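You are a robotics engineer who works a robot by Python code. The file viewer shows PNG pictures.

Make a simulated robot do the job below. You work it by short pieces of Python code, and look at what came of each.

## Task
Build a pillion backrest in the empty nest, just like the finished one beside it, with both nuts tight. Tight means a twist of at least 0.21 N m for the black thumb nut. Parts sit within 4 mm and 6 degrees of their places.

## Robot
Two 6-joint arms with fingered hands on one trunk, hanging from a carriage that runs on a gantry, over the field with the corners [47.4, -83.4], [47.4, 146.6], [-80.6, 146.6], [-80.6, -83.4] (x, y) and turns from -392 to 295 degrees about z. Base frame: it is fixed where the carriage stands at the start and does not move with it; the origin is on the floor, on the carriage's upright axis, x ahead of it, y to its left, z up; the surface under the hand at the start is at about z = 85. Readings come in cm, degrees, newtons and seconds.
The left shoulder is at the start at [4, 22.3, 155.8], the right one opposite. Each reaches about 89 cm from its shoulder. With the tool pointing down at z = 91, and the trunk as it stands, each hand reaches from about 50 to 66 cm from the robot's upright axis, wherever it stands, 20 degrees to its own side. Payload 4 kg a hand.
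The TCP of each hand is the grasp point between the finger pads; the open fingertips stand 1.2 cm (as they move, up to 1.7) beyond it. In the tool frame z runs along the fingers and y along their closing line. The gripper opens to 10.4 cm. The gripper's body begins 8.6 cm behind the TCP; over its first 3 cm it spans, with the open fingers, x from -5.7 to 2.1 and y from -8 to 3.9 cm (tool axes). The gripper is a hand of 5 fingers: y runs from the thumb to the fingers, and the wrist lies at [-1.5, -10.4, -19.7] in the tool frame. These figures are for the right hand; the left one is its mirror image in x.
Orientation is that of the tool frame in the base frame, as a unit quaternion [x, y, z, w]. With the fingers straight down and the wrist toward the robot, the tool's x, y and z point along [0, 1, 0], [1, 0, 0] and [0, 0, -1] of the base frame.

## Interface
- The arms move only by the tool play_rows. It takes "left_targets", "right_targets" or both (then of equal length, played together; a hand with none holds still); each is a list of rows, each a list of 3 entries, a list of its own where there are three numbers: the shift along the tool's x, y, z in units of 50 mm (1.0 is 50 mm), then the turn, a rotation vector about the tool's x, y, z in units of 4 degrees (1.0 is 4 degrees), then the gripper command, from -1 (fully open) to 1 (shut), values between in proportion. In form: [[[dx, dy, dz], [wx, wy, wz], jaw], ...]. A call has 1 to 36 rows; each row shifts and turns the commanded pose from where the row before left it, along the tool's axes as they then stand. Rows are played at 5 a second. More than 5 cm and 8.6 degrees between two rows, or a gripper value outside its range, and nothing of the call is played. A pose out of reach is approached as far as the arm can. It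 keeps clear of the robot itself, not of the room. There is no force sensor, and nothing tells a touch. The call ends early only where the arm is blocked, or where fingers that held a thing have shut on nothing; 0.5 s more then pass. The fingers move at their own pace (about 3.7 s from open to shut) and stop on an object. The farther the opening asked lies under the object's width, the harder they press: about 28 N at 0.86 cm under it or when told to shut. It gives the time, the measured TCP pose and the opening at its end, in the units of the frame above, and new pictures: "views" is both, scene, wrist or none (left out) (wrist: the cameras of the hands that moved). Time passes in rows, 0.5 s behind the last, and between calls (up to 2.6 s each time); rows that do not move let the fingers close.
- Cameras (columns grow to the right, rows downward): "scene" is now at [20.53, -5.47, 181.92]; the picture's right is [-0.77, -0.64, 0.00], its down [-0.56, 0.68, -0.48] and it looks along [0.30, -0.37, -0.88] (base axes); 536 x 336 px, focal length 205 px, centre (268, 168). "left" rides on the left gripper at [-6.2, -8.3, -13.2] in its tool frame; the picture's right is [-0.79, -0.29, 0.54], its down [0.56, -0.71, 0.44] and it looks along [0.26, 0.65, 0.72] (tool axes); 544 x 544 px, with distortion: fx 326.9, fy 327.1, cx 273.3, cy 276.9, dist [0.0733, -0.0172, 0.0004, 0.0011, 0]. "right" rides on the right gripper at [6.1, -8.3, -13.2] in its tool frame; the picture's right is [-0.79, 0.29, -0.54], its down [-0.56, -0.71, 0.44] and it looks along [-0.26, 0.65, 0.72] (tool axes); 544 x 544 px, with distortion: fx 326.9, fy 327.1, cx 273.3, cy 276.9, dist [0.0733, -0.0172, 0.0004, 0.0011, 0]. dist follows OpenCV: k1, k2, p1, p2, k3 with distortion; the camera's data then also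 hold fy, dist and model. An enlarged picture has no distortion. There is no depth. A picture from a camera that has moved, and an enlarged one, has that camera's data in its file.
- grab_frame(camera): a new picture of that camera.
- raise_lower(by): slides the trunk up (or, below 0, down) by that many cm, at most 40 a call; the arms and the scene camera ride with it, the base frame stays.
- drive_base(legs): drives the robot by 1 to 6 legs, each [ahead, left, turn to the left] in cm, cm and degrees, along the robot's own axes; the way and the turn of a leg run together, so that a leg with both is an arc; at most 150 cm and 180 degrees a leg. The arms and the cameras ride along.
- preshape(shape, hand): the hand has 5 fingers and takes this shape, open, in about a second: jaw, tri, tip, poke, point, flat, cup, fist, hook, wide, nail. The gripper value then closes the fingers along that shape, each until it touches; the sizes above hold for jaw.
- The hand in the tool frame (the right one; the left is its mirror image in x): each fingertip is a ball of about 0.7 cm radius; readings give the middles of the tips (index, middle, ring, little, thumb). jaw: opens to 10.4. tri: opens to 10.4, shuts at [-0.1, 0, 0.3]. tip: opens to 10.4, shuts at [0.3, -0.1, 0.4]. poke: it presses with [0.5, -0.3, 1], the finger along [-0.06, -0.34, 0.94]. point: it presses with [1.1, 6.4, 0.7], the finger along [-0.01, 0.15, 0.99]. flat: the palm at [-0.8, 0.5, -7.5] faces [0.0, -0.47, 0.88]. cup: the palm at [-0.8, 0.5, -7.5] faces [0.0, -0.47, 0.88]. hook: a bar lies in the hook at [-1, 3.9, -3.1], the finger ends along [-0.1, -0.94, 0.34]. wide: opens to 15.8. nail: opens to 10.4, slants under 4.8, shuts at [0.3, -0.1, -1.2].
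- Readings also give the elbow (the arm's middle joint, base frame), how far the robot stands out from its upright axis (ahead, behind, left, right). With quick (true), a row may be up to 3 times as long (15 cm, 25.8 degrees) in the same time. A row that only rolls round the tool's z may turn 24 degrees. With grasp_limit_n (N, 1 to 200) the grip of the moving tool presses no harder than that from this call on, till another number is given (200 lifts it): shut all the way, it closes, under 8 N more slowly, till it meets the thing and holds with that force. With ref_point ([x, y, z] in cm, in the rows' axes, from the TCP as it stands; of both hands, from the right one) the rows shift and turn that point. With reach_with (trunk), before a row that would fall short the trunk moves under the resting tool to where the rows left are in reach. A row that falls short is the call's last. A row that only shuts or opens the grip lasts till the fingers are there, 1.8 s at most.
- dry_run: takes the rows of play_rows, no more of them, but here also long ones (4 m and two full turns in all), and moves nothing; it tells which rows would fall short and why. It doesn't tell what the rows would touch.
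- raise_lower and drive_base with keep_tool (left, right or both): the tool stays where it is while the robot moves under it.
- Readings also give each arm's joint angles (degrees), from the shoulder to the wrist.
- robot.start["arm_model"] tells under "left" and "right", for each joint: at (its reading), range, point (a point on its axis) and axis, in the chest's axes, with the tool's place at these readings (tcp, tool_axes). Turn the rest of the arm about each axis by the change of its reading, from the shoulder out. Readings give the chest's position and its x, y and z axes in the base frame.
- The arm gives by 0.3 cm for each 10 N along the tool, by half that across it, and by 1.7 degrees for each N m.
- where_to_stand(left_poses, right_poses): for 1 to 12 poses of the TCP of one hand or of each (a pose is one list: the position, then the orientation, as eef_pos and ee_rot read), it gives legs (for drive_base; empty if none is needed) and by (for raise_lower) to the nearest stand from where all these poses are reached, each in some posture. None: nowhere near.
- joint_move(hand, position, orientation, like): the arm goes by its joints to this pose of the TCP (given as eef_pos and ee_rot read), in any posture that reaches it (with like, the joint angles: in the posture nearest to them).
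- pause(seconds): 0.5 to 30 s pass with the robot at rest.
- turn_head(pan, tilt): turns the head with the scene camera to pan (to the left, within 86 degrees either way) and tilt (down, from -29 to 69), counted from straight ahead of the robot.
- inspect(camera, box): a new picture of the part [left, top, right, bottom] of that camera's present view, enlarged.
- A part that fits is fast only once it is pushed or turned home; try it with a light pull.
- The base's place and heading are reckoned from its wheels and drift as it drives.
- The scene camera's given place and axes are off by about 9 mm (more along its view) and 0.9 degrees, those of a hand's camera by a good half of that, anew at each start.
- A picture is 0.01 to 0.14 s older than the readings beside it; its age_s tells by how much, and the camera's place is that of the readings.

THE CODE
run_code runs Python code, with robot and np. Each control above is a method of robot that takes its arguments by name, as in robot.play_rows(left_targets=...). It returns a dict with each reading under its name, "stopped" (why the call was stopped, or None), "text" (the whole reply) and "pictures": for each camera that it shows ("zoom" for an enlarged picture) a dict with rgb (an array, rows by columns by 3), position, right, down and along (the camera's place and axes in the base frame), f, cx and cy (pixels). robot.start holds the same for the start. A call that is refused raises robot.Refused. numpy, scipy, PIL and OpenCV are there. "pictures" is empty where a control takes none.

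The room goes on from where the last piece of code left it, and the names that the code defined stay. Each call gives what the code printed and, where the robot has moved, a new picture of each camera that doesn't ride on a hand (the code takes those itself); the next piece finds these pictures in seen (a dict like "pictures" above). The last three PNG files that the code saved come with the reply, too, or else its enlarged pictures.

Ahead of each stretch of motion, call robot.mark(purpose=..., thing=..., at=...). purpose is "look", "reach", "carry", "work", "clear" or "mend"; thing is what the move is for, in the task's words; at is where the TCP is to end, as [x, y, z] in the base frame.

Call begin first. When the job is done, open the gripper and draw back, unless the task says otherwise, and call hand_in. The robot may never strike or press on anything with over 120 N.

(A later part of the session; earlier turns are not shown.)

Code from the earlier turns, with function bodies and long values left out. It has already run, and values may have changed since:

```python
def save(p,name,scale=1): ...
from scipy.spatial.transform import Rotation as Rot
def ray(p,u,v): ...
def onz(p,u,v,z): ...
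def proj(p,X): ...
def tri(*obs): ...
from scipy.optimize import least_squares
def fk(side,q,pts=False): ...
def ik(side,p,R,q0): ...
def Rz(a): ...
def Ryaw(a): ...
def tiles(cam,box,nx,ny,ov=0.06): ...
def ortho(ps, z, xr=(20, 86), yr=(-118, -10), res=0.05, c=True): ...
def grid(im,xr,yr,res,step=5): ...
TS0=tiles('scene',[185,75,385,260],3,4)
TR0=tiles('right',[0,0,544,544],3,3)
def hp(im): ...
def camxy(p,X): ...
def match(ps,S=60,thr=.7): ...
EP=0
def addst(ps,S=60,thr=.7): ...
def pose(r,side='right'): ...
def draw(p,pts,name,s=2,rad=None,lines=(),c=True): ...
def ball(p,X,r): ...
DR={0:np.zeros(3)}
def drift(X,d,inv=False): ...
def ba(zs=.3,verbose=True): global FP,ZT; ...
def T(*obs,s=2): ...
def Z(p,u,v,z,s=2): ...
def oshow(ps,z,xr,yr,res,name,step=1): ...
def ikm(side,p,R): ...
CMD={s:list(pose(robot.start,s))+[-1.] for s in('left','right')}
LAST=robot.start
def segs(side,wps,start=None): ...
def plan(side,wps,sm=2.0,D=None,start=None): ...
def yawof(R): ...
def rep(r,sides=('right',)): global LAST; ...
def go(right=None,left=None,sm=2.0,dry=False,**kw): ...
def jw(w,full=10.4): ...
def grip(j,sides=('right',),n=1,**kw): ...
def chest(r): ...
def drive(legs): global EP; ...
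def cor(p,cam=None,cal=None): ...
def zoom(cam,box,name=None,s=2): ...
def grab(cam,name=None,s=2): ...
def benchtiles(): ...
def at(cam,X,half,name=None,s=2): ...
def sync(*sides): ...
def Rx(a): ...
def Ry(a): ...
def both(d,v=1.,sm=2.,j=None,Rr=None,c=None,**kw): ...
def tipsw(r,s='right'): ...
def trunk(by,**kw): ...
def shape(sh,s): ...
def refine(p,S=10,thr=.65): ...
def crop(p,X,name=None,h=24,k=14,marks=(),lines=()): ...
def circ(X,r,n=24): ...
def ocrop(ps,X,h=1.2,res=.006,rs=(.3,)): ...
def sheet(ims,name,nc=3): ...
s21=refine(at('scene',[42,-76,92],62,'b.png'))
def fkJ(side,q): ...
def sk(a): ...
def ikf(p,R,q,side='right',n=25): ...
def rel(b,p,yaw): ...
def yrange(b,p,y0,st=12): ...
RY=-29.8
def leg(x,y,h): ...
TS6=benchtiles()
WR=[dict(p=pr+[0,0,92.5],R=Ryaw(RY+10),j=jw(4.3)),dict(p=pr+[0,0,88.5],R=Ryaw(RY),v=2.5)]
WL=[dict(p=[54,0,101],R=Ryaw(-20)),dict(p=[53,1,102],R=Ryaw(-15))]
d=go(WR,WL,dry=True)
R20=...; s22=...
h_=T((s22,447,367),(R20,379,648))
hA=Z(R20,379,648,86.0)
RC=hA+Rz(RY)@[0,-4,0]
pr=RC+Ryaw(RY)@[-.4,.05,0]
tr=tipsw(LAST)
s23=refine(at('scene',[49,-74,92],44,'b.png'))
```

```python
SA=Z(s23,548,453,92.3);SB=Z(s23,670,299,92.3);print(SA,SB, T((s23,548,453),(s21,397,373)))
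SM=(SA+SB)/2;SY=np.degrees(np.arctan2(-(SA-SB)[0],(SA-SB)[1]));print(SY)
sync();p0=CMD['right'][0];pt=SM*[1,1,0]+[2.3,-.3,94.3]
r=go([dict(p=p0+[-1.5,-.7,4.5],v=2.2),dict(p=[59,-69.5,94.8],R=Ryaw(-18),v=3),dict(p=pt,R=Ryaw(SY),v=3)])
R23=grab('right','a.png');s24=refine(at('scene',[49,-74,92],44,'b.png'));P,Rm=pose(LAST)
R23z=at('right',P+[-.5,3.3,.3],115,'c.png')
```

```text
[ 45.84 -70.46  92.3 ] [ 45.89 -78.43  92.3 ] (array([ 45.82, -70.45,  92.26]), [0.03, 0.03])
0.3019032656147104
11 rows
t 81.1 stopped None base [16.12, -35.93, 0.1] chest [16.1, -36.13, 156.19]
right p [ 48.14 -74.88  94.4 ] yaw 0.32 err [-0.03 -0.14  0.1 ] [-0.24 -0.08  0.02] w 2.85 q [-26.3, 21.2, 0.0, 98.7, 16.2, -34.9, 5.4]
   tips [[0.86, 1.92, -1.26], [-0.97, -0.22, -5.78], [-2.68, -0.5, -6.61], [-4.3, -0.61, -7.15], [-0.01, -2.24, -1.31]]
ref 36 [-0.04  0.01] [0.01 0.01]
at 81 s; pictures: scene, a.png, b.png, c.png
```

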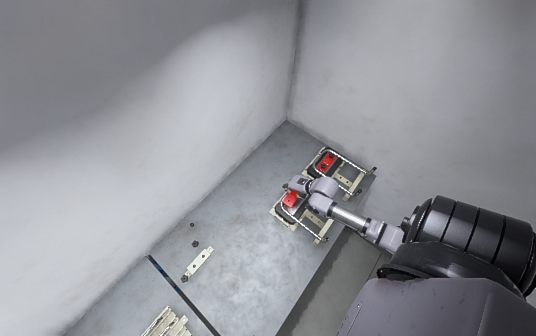

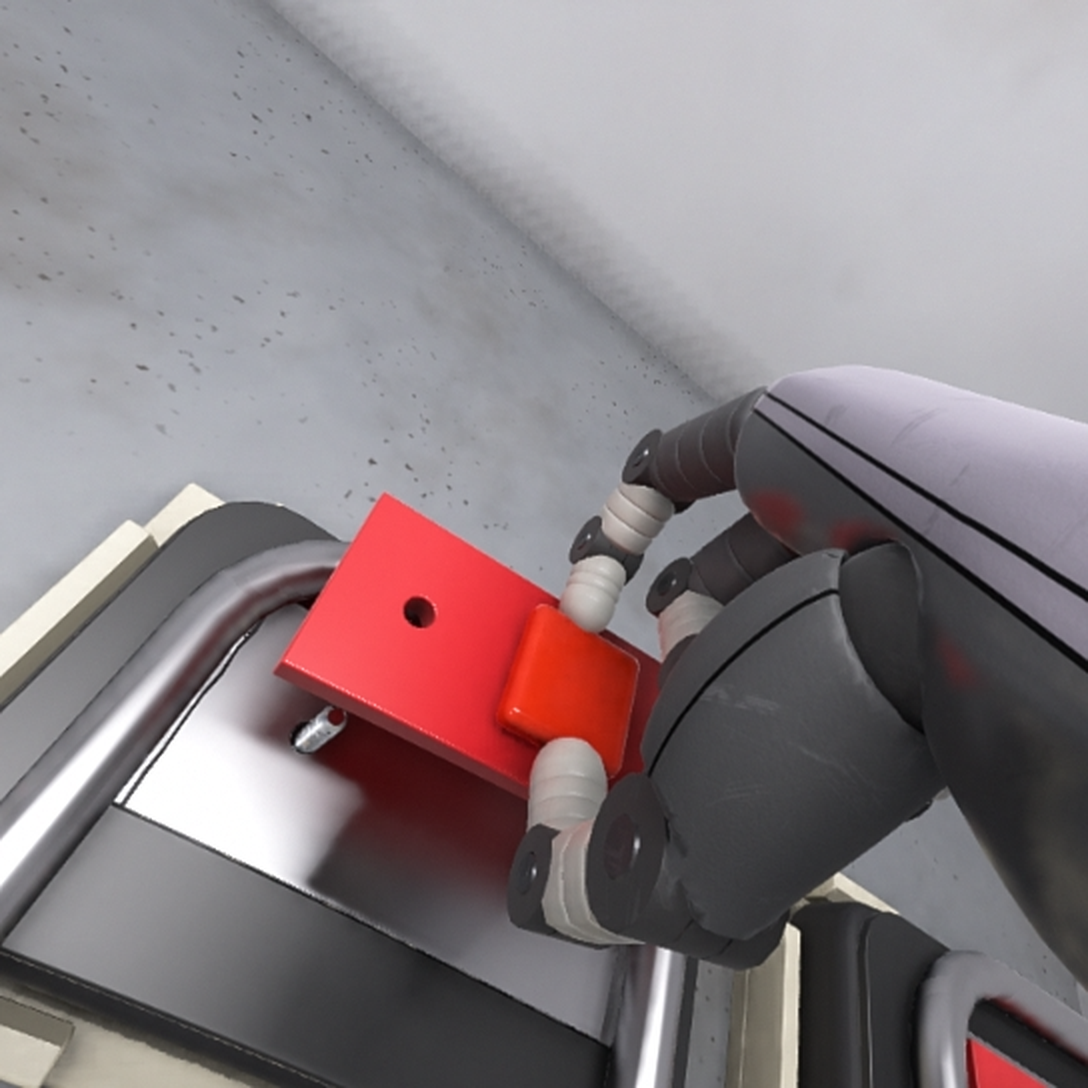

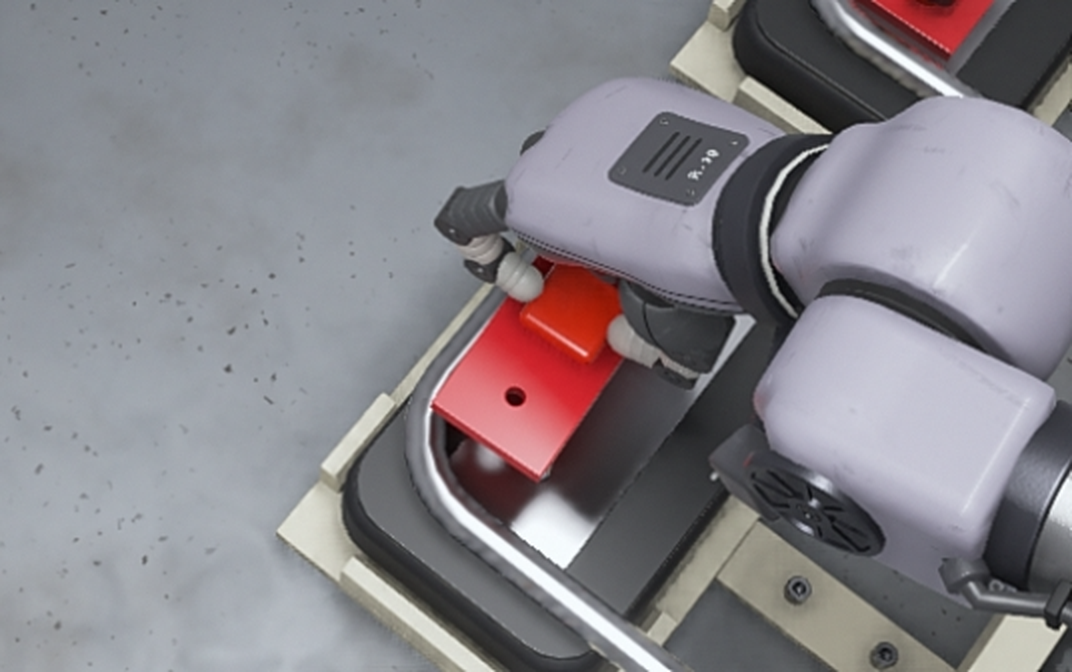

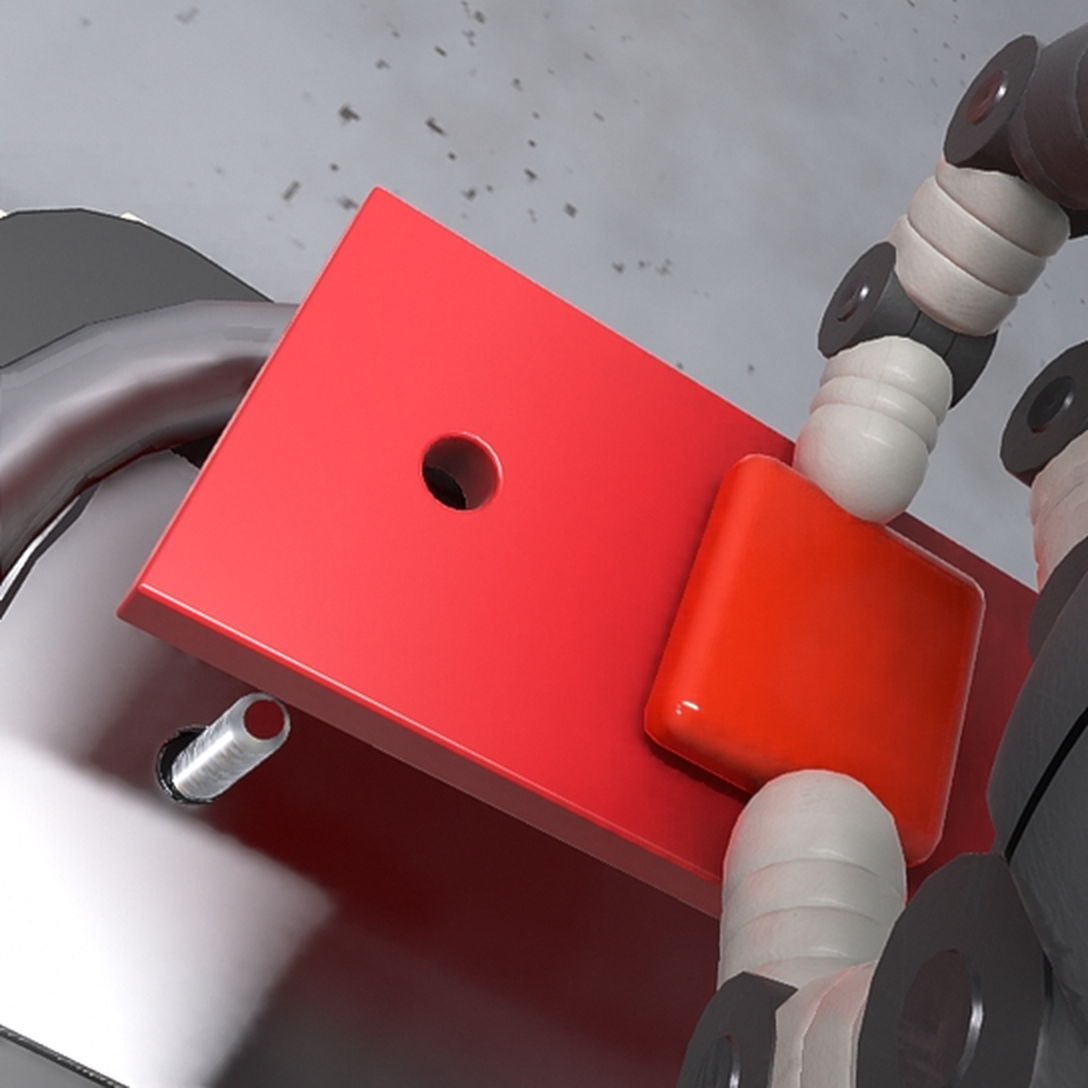

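```python
SA[2]=SB[2]=92.27
q=refine(R23z);print('stud via hand',Z(R23z,265,719,92.27),Z(q,265,719,92.27),T((q,265,719),(s23,548,453)))
def shifted(p,d): q=dict(p);q['position']=np.array(p['position'])+d;return q
q=shifted(R23z,SA-Z(R23z,265,719,92.27))
print('hole',T((q,462,470),(s24,515,396)),'c1',T((q,377,186),(s24,432,405)),'c2',T((q,140,583),(s24,542,477)))
def fitpose(x0,pobs,lobs,prior=None):
    def f(x):
        R=Rot.from_rotvec(np.radians(x[3:6])).as_matrix();r=[]
        for p,u,v,M,sg in pobs:
            o,d=ray(cor(p),u/2-.25,v/2-.25);r+=list(np.cross(d,R@M+x[:3]-o)/sg)
        for p,u,v,M,Dm,sg in lobs:
            o,d=ray(cor(p),u/2-.25,v/2-.25);n=np.cross(d,R@Dm);r.append(n@(R@M+x[:3]-o)/np.linalg.norm(n)/sg)
        return np.array(r)
    s_=least_squares(f,x0);return s_.x,s_.fun
ey=np.array([0,1.,0])
x,res=fitpose([48,-74.5,95.1,0,0,0],[(q,462,470,[0,4,0],.015),(s24,515,396,[0,4,0],.04),(q,377,186,[2.39,5.99,0],.02),(s24,432,405,[2.39,5.99,0],.05),(q,140,583,[-2.39,5.99,0],.02),(s24,542,477,[-2.39,5.99,0],.05)],
 [(q,720,882,[-2.39,0,0],ey,.02),(q,790,440,[2.4,0,0],ey,.02),(q,1033,590,[2.4,0,0],ey,.02),(s24,537,259,[2.4,0,0],ey,.06),(s24,622,361,[-2.4,0,0],ey,.06)])
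print(x,res)
sheet([grid(ortho([q],x[2],(44,52),(-79,-67),.012),(44,52),(-79,-67),.012,1),grid(ortho([s24],x[2],(44,52),(-79,-67),.012),(44,52),(-79,-67),.012,1)],'a.png',1)
```

```text
ref 4 [ 0.11 -0.05] [0.01 0.02]
stud via hand [ 45.84 -70.47  92.27] [ 45.95 -70.52  92.27] (array([ 45.86, -70.46,  92.41]), [0.05, 0.05])
hole (array([ 47.77, -70.52,  94.93]), [0.02, 0.02]) c1 (array([ 49.92, -68.34,  94.95]), [0.04, 0.04]) c2 (array([ 45.19, -68.67,  95.07]), [0.01, 0.01])
[ 47.97 -74.49  95.03  -0.57   1.26   3.64] [-0.64  0.42 -0.47  0.24  1.31 -0.42  0.44 -0.09  0.35 -1.05 -1.24  0.24  0.61  0.22  0.25  0.19 -0.4   0.15  0.65 -0.06 -0.17  0.83  0.04]
at 81 s; pictures: a.png
```

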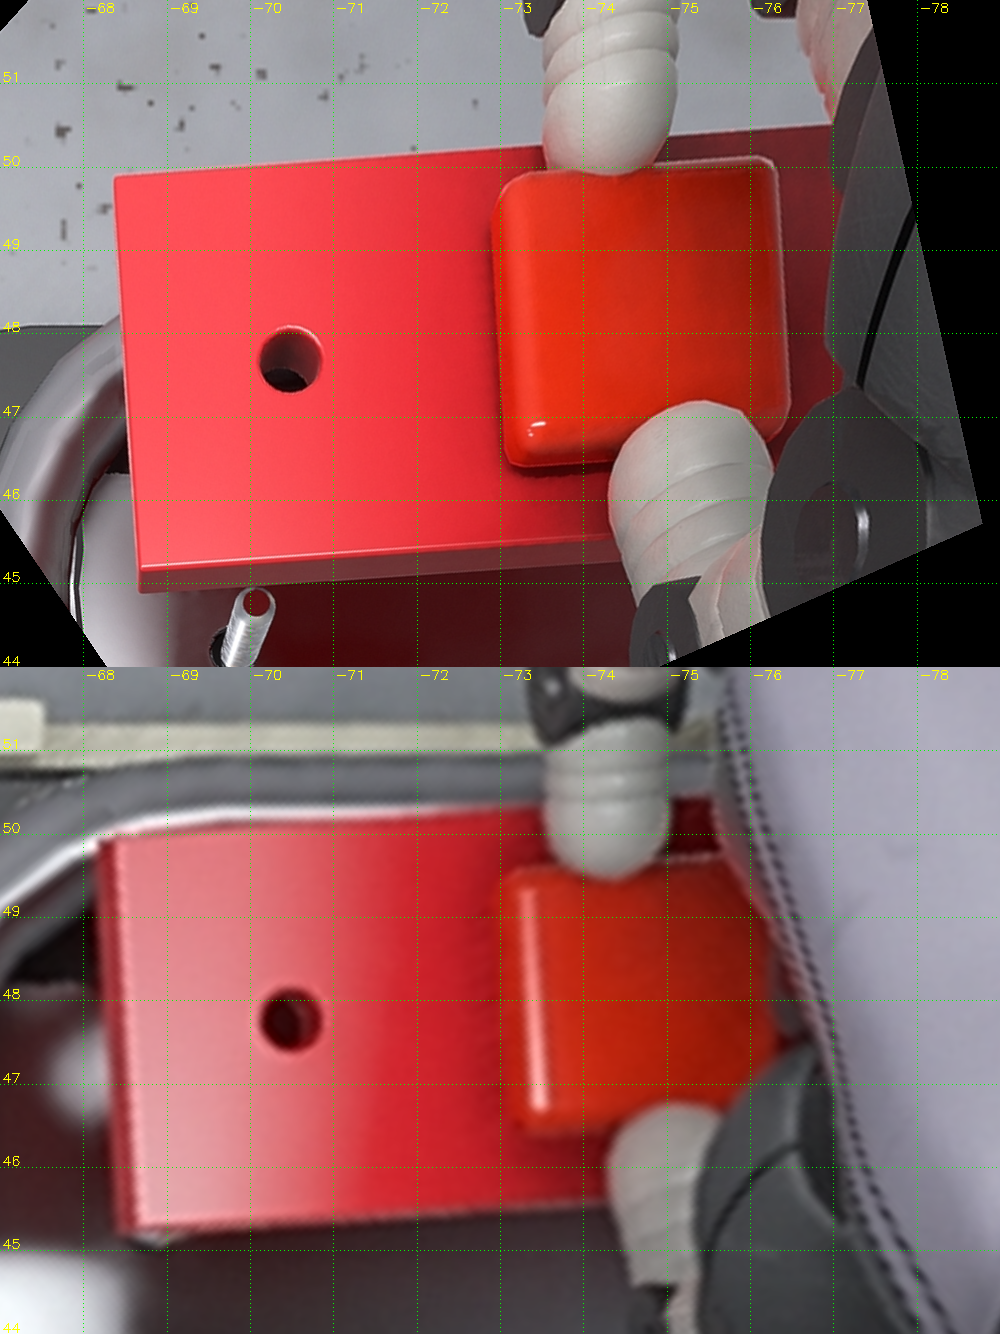

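```python
sync();P,Rm=pose(LAST);Rp=Rot.from_rotvec(np.radians(x[3:])).as_matrix()
oT=Rm.T@(x[:3]-P);oR=Rm.T@Rp
Rt=Rz(SY)@oR.T;pt=np.r_[SM[:2],93.3]-Rt@oT
r=go([dict(p=pt+[.5,0,.5],R=Rt,v=1.2),dict(p=pt,v=.6)])
P,Rm=pose(LAST);c_=P+Rm@oT;print('plate',c_,np.degrees(Rot.from_matrix(Rm@oR).as_rotvec()))
s25=refine(at('scene',[49,-74,92],44));R24=at('right',P+[-.5,3.3,.3],115,'c.png')
sheet([ocrop([s25],np.r_[SA[:2],c_[2]-.03],rs=(.38,)),ocrop([R24],np.r_[SA[:2],c_[2]-.03],rs=(.38,)),ocrop([s25],SA,rs=(.2,.3))],'a.png')
```

```text
5 rows
t 82.4 stopped None base [16.12, -35.93, 0.1] chest [16.09, -36.14, 156.18]
right p [ 46.14 -74.87  92.44] yaw -2.92 err [ 0.11 -0.04 -0.23] [ 0.08 -0.2   0.1 ] w 2.84 q [-28.7, 19.1, 0.0, 95.8, 12.1, -28.5, 9.8]
   tips [[0.86, 1.92, -1.26], [-0.97, -0.22, -5.78], [-2.68, -0.5, -6.61], [-4.3, -0.61, -7.15], [-0.02, -2.29, -1.3]]
plate [ 45.98 -74.48  93.07] [ 0.08 -0.2   0.4 ]
ref 40 [-0.05 -0.01] [0.08 0.07]
at 82 s; pictures: scene, c.png, a.png
```

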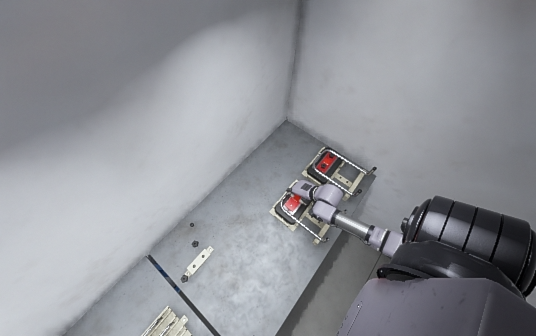

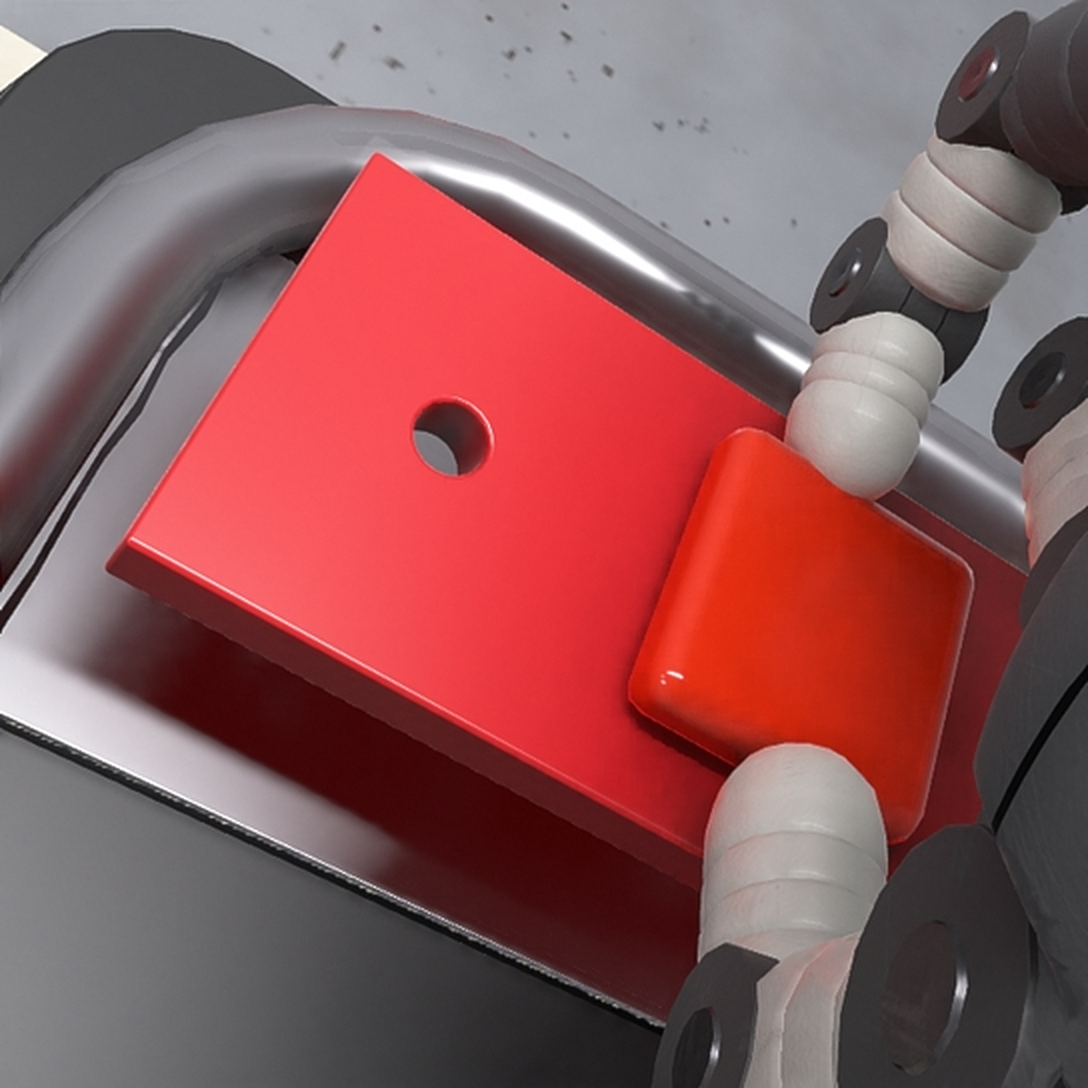

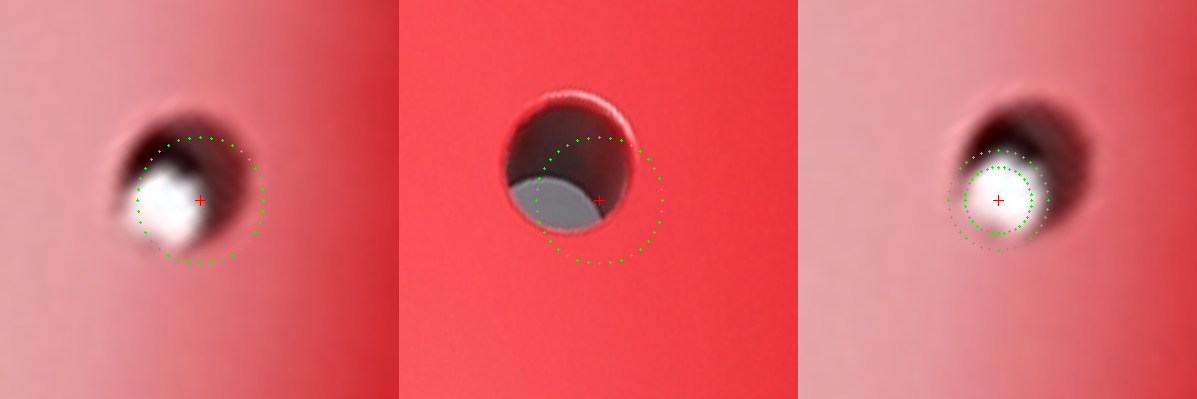

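```python
save(s25,'b.png',2)
q=R24
x2,res=fitpose(np.r_[c_,0,0,0],[(q,454,436,[0,4,0],.015),(q,376,152,[2.39,5.99,0],.02),(q,128,537,[-2.39,5.99,0],.02)],
 [(q,700,856,[-2.39,0,0],ey,.02),(q,785,414,[2.4,0,0],ey,.02),(q,1025,571,[2.4,0,0],ey,.02)]);print(x2,res)
q=shifted(R23z,0*SA)
x1,res=fitpose([48,-74.5,95.1,0,0,0],[(q,462,470,[0,4,0],.015),(q,377,186,[2.39,5.99,0],.02),(q,140,583,[-2.39,5.99,0],.02)],
 [(q,720,882,[-2.39,0,0],ey,.02),(q,790,440,[2.4,0,0],ey,.02),(q,1033,590,[2.4,0,0],ey,.02)]);print(x1,res)
sheet([grid(ortho([R24],93.07,(42,50),(-79,-67),.012),(42,50),(-79,-67),.012,1),grid(ortho([s25],93.07,(42,50),(-79,-67),.012),(42,50),(-79,-67),.012,1)],'a.png',1)
```

```text
[ 45.87 -74.26  93.19   0.06  -1.01  -1.34] [-0.14  0.55 -0.19 -0.29 -0.82 -0.22  0.61  0.67  0.26  1.15 -0.49 -0.06]
[ 48.03 -74.52  94.92  -0.54   0.4    3.6 ] [-0.2   0.64 -0.23 -0.01 -0.4  -0.01  0.34  0.07  0.14  0.61  0.07 -0.14]
at 82 s; pictures: b.png, a.png
```

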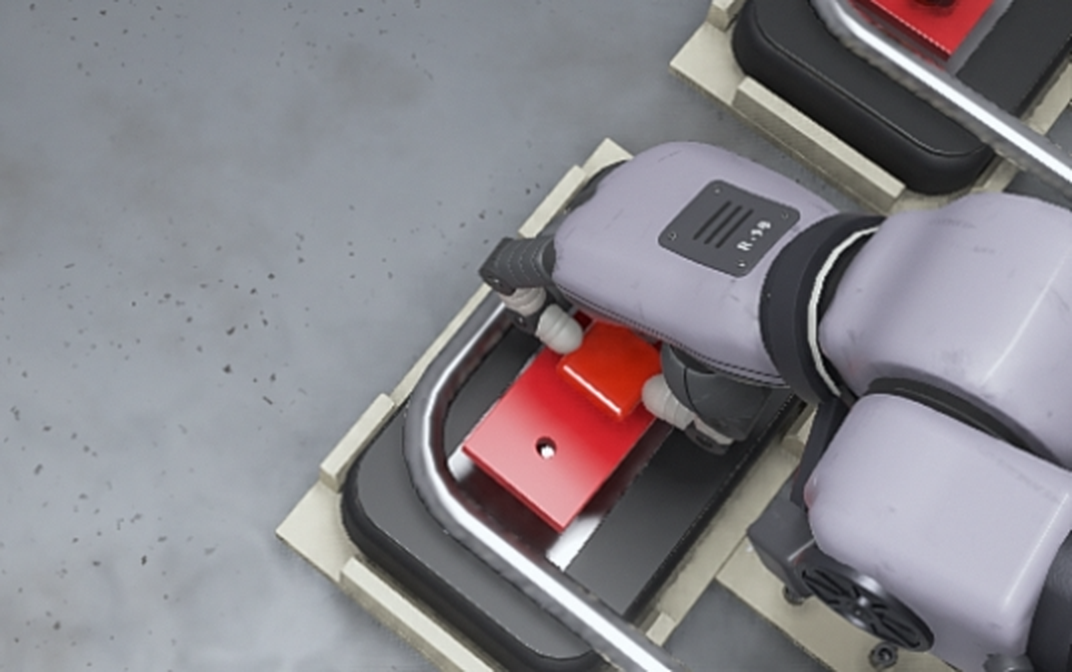

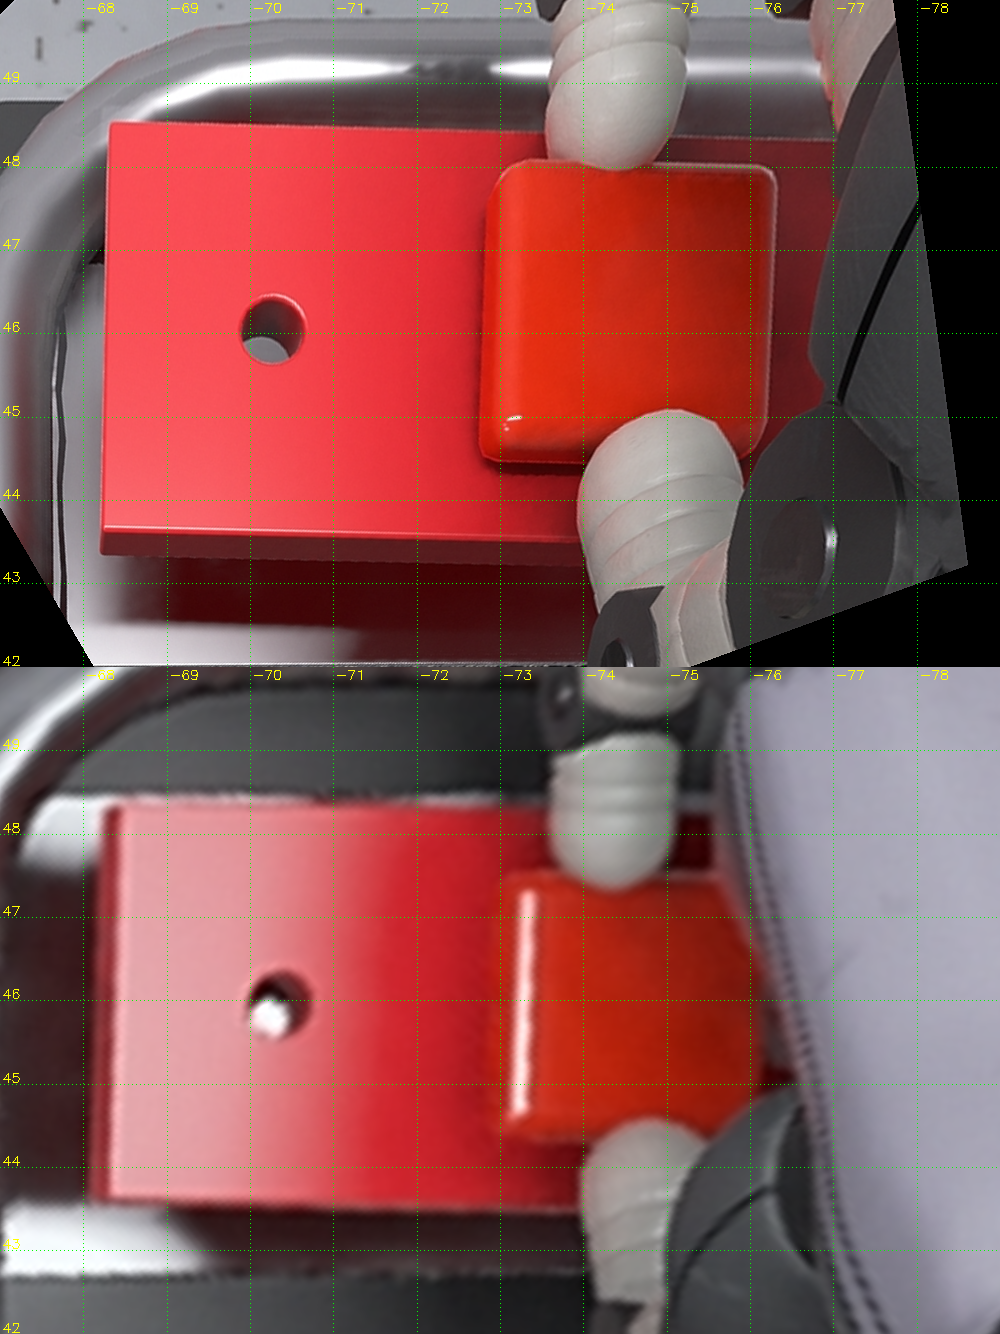

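```python
sync();P,Rm=pose(LAST);c_=np.array([45.86,-74.31,93.13]);dR=Rz(1.5)@Ry(.5)
pt=np.r_[SM[:2],93.13]+dR@(P-c_)
r=go([dict(p=pt+[0,0,.05],R=dR@Rm,n=2),dict(p=pt+[0,0,-.8],v=.35)],sm=1)
P,Rm=pose(LAST);zt=93.13+P[2]-92.44
s26=refine(at('scene',[49,-74,92],44,'b.png'));R25=at('right',P+[-.5,3.3,.3],115,'c.png')
sheet([grid(ortho([R25],zt,(42,50),(-79,-67),.012),(42,50),(-79,-67),.012,1),grid(ortho([s26],zt,(42,50),(-79,-67),.012),(42,50),(-79,-67),.012,1)],'a.png',1)
```

```text
6 rows
t 83.9 stopped None base [16.12, -35.93, 0.1] chest [16.09, -36.14, 156.18]
right p [ 45.95 -74.88  91.69] yaw -1.46 err [-0.2   0.12  0.05] [ 0.    0.3  -0.04] w 2.84 q [-27.9, 19.4, 0.0, 94.3, 15.2, -28.5, 5.9]
   tips [[0.86, 1.92, -1.26], [-0.97, -0.22, -5.78], [-2.68, -0.5, -6.61], [-4.3, -0.61, -7.15], [-0.02, -2.29, -1.3]]
ref 40 [-0.04 -0.01] [0.08 0.07]
at 84 s; pictures: scene, b.png, c.png, a.png
```

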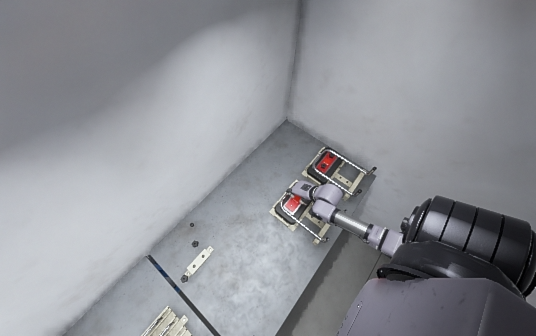

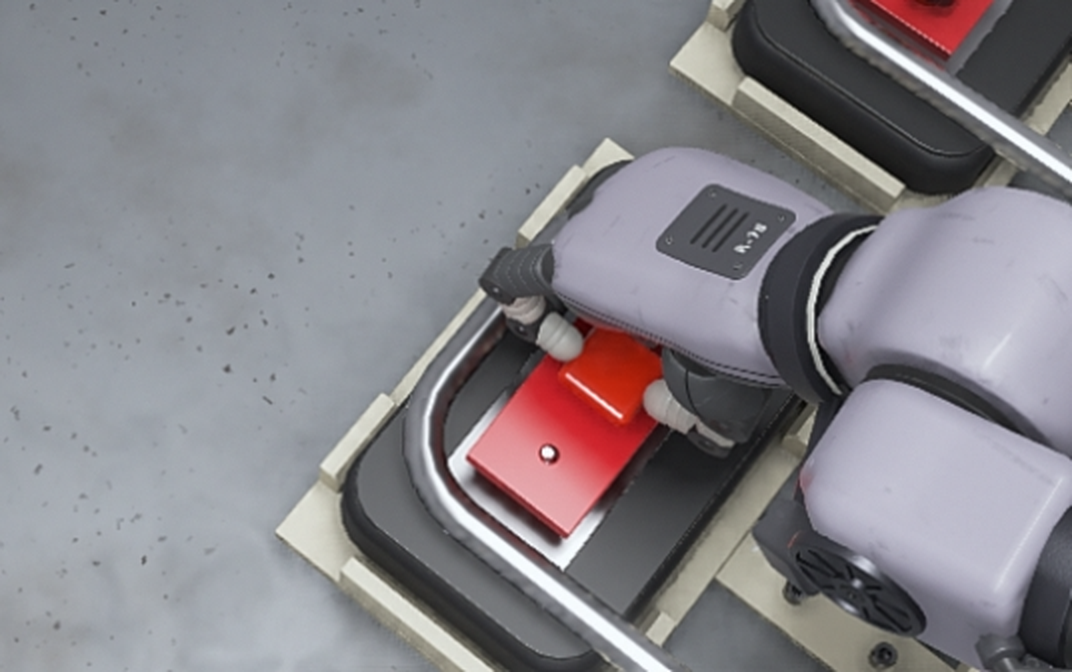

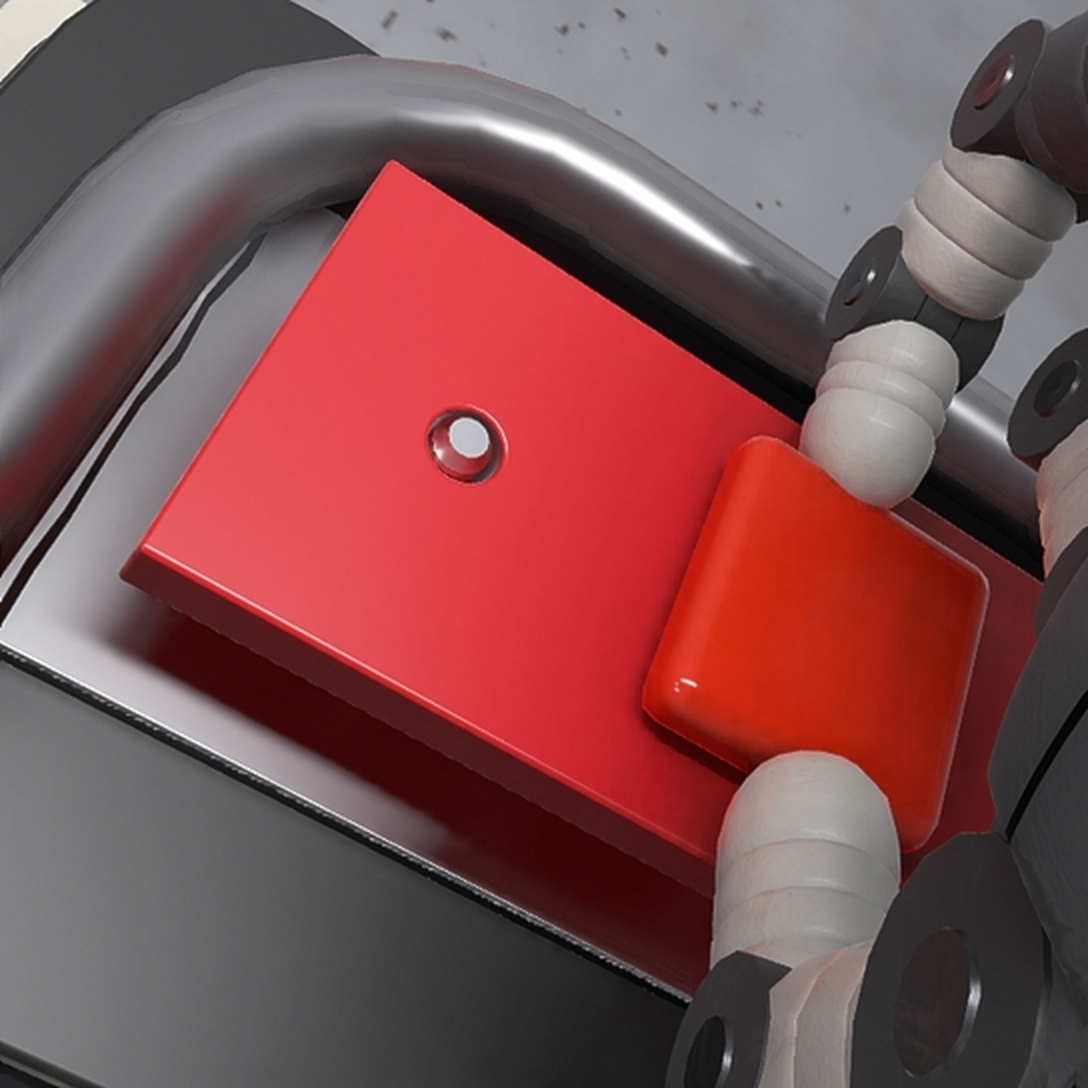

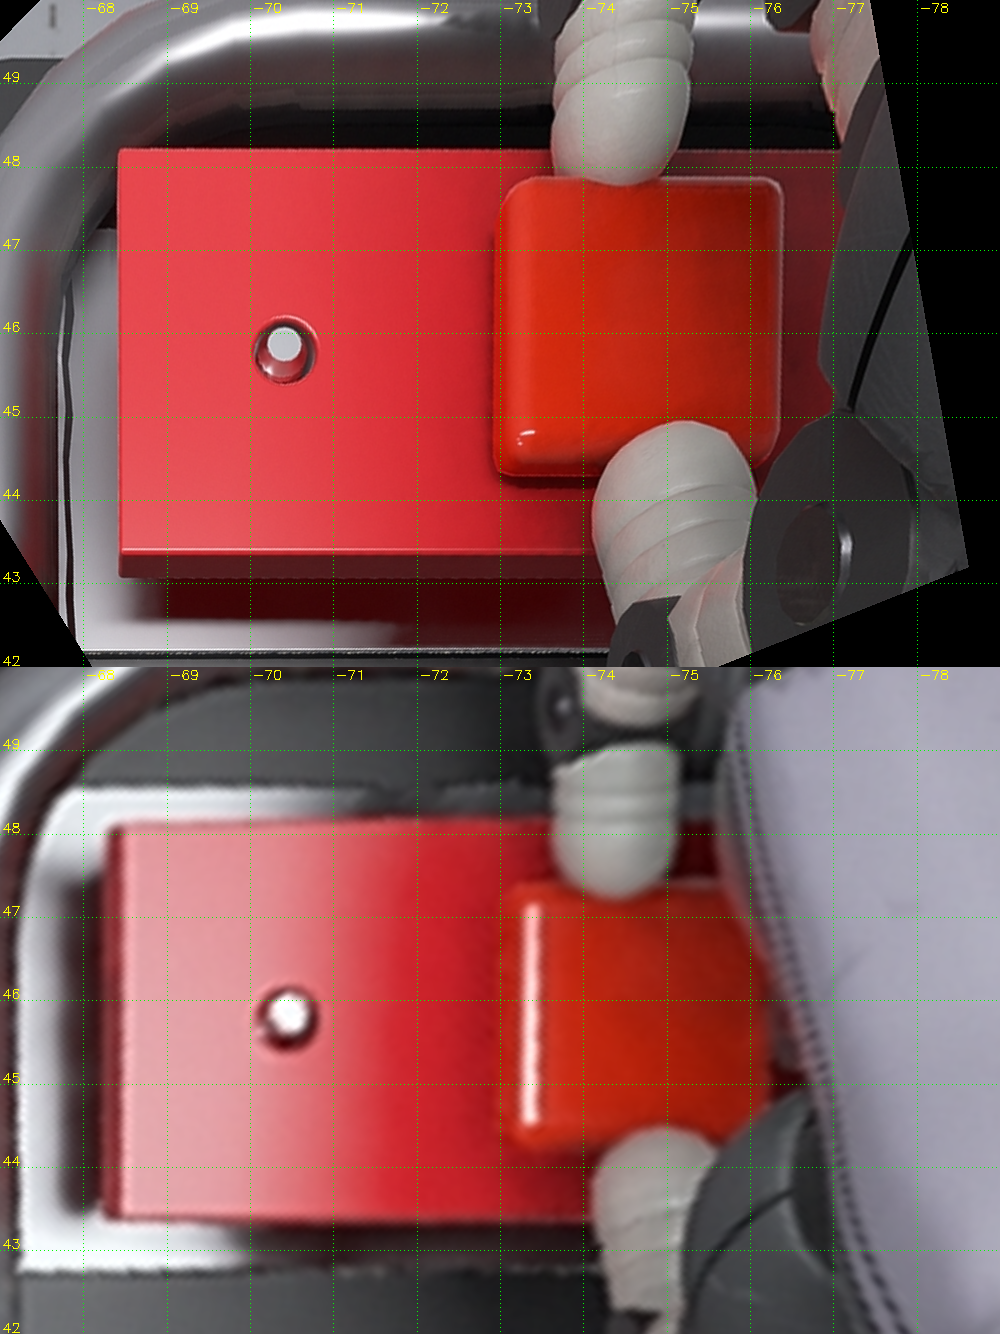

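```python
sync();P,Rm=pose(LAST)
r=go([dict(p=P+[.04,0,-1.35],v=.5)],sm=1.5)
R26=at('right',pose(LAST)[0]+[-.5,3.3,.3],115,'c.png')
robot.mark(purpose='clear',thing='red plate',at=[47,-72,96.5])
r=grip(jw(3.9));sync()
r=go([dict(p=CMD['right'][0]+[0,0,2.5],v=1.5),dict(p=[47,-72,96.5],R=Ryaw(8),v=3)])
s27=refine(at('scene',[49,-74,92],44,'b.png'))
N1=np.array([68.7,-31.2,87.35]);N2=np.array([61.7,-19.3,87.35])
sheet([ocrop(TS,N,h=2.4,res=.012,rs=(1.5,)) for N in(N1,N2) for TS in(TS6,TS0,TR0)],'a.png')
```

```text
5 rows
t 85.2 stopped None base [16.12, -35.93, 0.1] chest [16.09, -36.14, 156.19]
right p [ 46.03 -74.85  90.34] yaw -1.46 err [0.04 0.03 0.  ] [ 0.  0. -0.] w 2.85 q [-26.5, 18.5, 0.0, 91.3, 16.1, -26.9, 3.9]
   tips [[0.86, 1.92, -1.26], [-0.97, -0.22, -5.78], [-2.68, -0.5, -6.61], [-4.3, -0.61, -7.15], [-0.02, -2.29, -1.3]]
t 86.7 stopped None base [16.12, -35.93, 0.1] chest [16.09, -36.14, 156.18]
right p [ 46.05 -74.86  90.31] yaw -1.46 err [ 0.06  0.02 -0.03] [ 0.  0. -0.] w 3.99 q [-26.5, 18.5, 0.0, 91.2, 16.1, -26.9, 3.8]
   tips [[0.8, 2.48, -1.16], [-0.97, -0.22, -5.78], [-2.68, -0.5, -6.61], [-4.3, -0.61, -7.15], [0.02, -2.99, -1.4]]
6 rows
t 88.4 stopped None base [16.12, -35.93, 0.1] chest [16.09, -36.14, 156.18]
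right p [ 46.94 -72.08  96.56] yaw 7.70 err [-0.06 -0.08  0.06] [ 0.01 -0.16 -0.3 ] w 3.91 q [-29.7, 21.2, 0.0, 106.4, 20.3, -38.6, -2.4]
   tips [[0.78, 2.66, -1.17], [-1.03, -0.39, -4.72], [-2.58, -0.7, -5.64], [-4.23, -0.98, -6.13], [0.18, -2.73, -1.21]]
ref 34 [-0.03 -0.01] [0.01 0.  ]
at 88 s; pictures: scene, c.png, b.png, a.png
```

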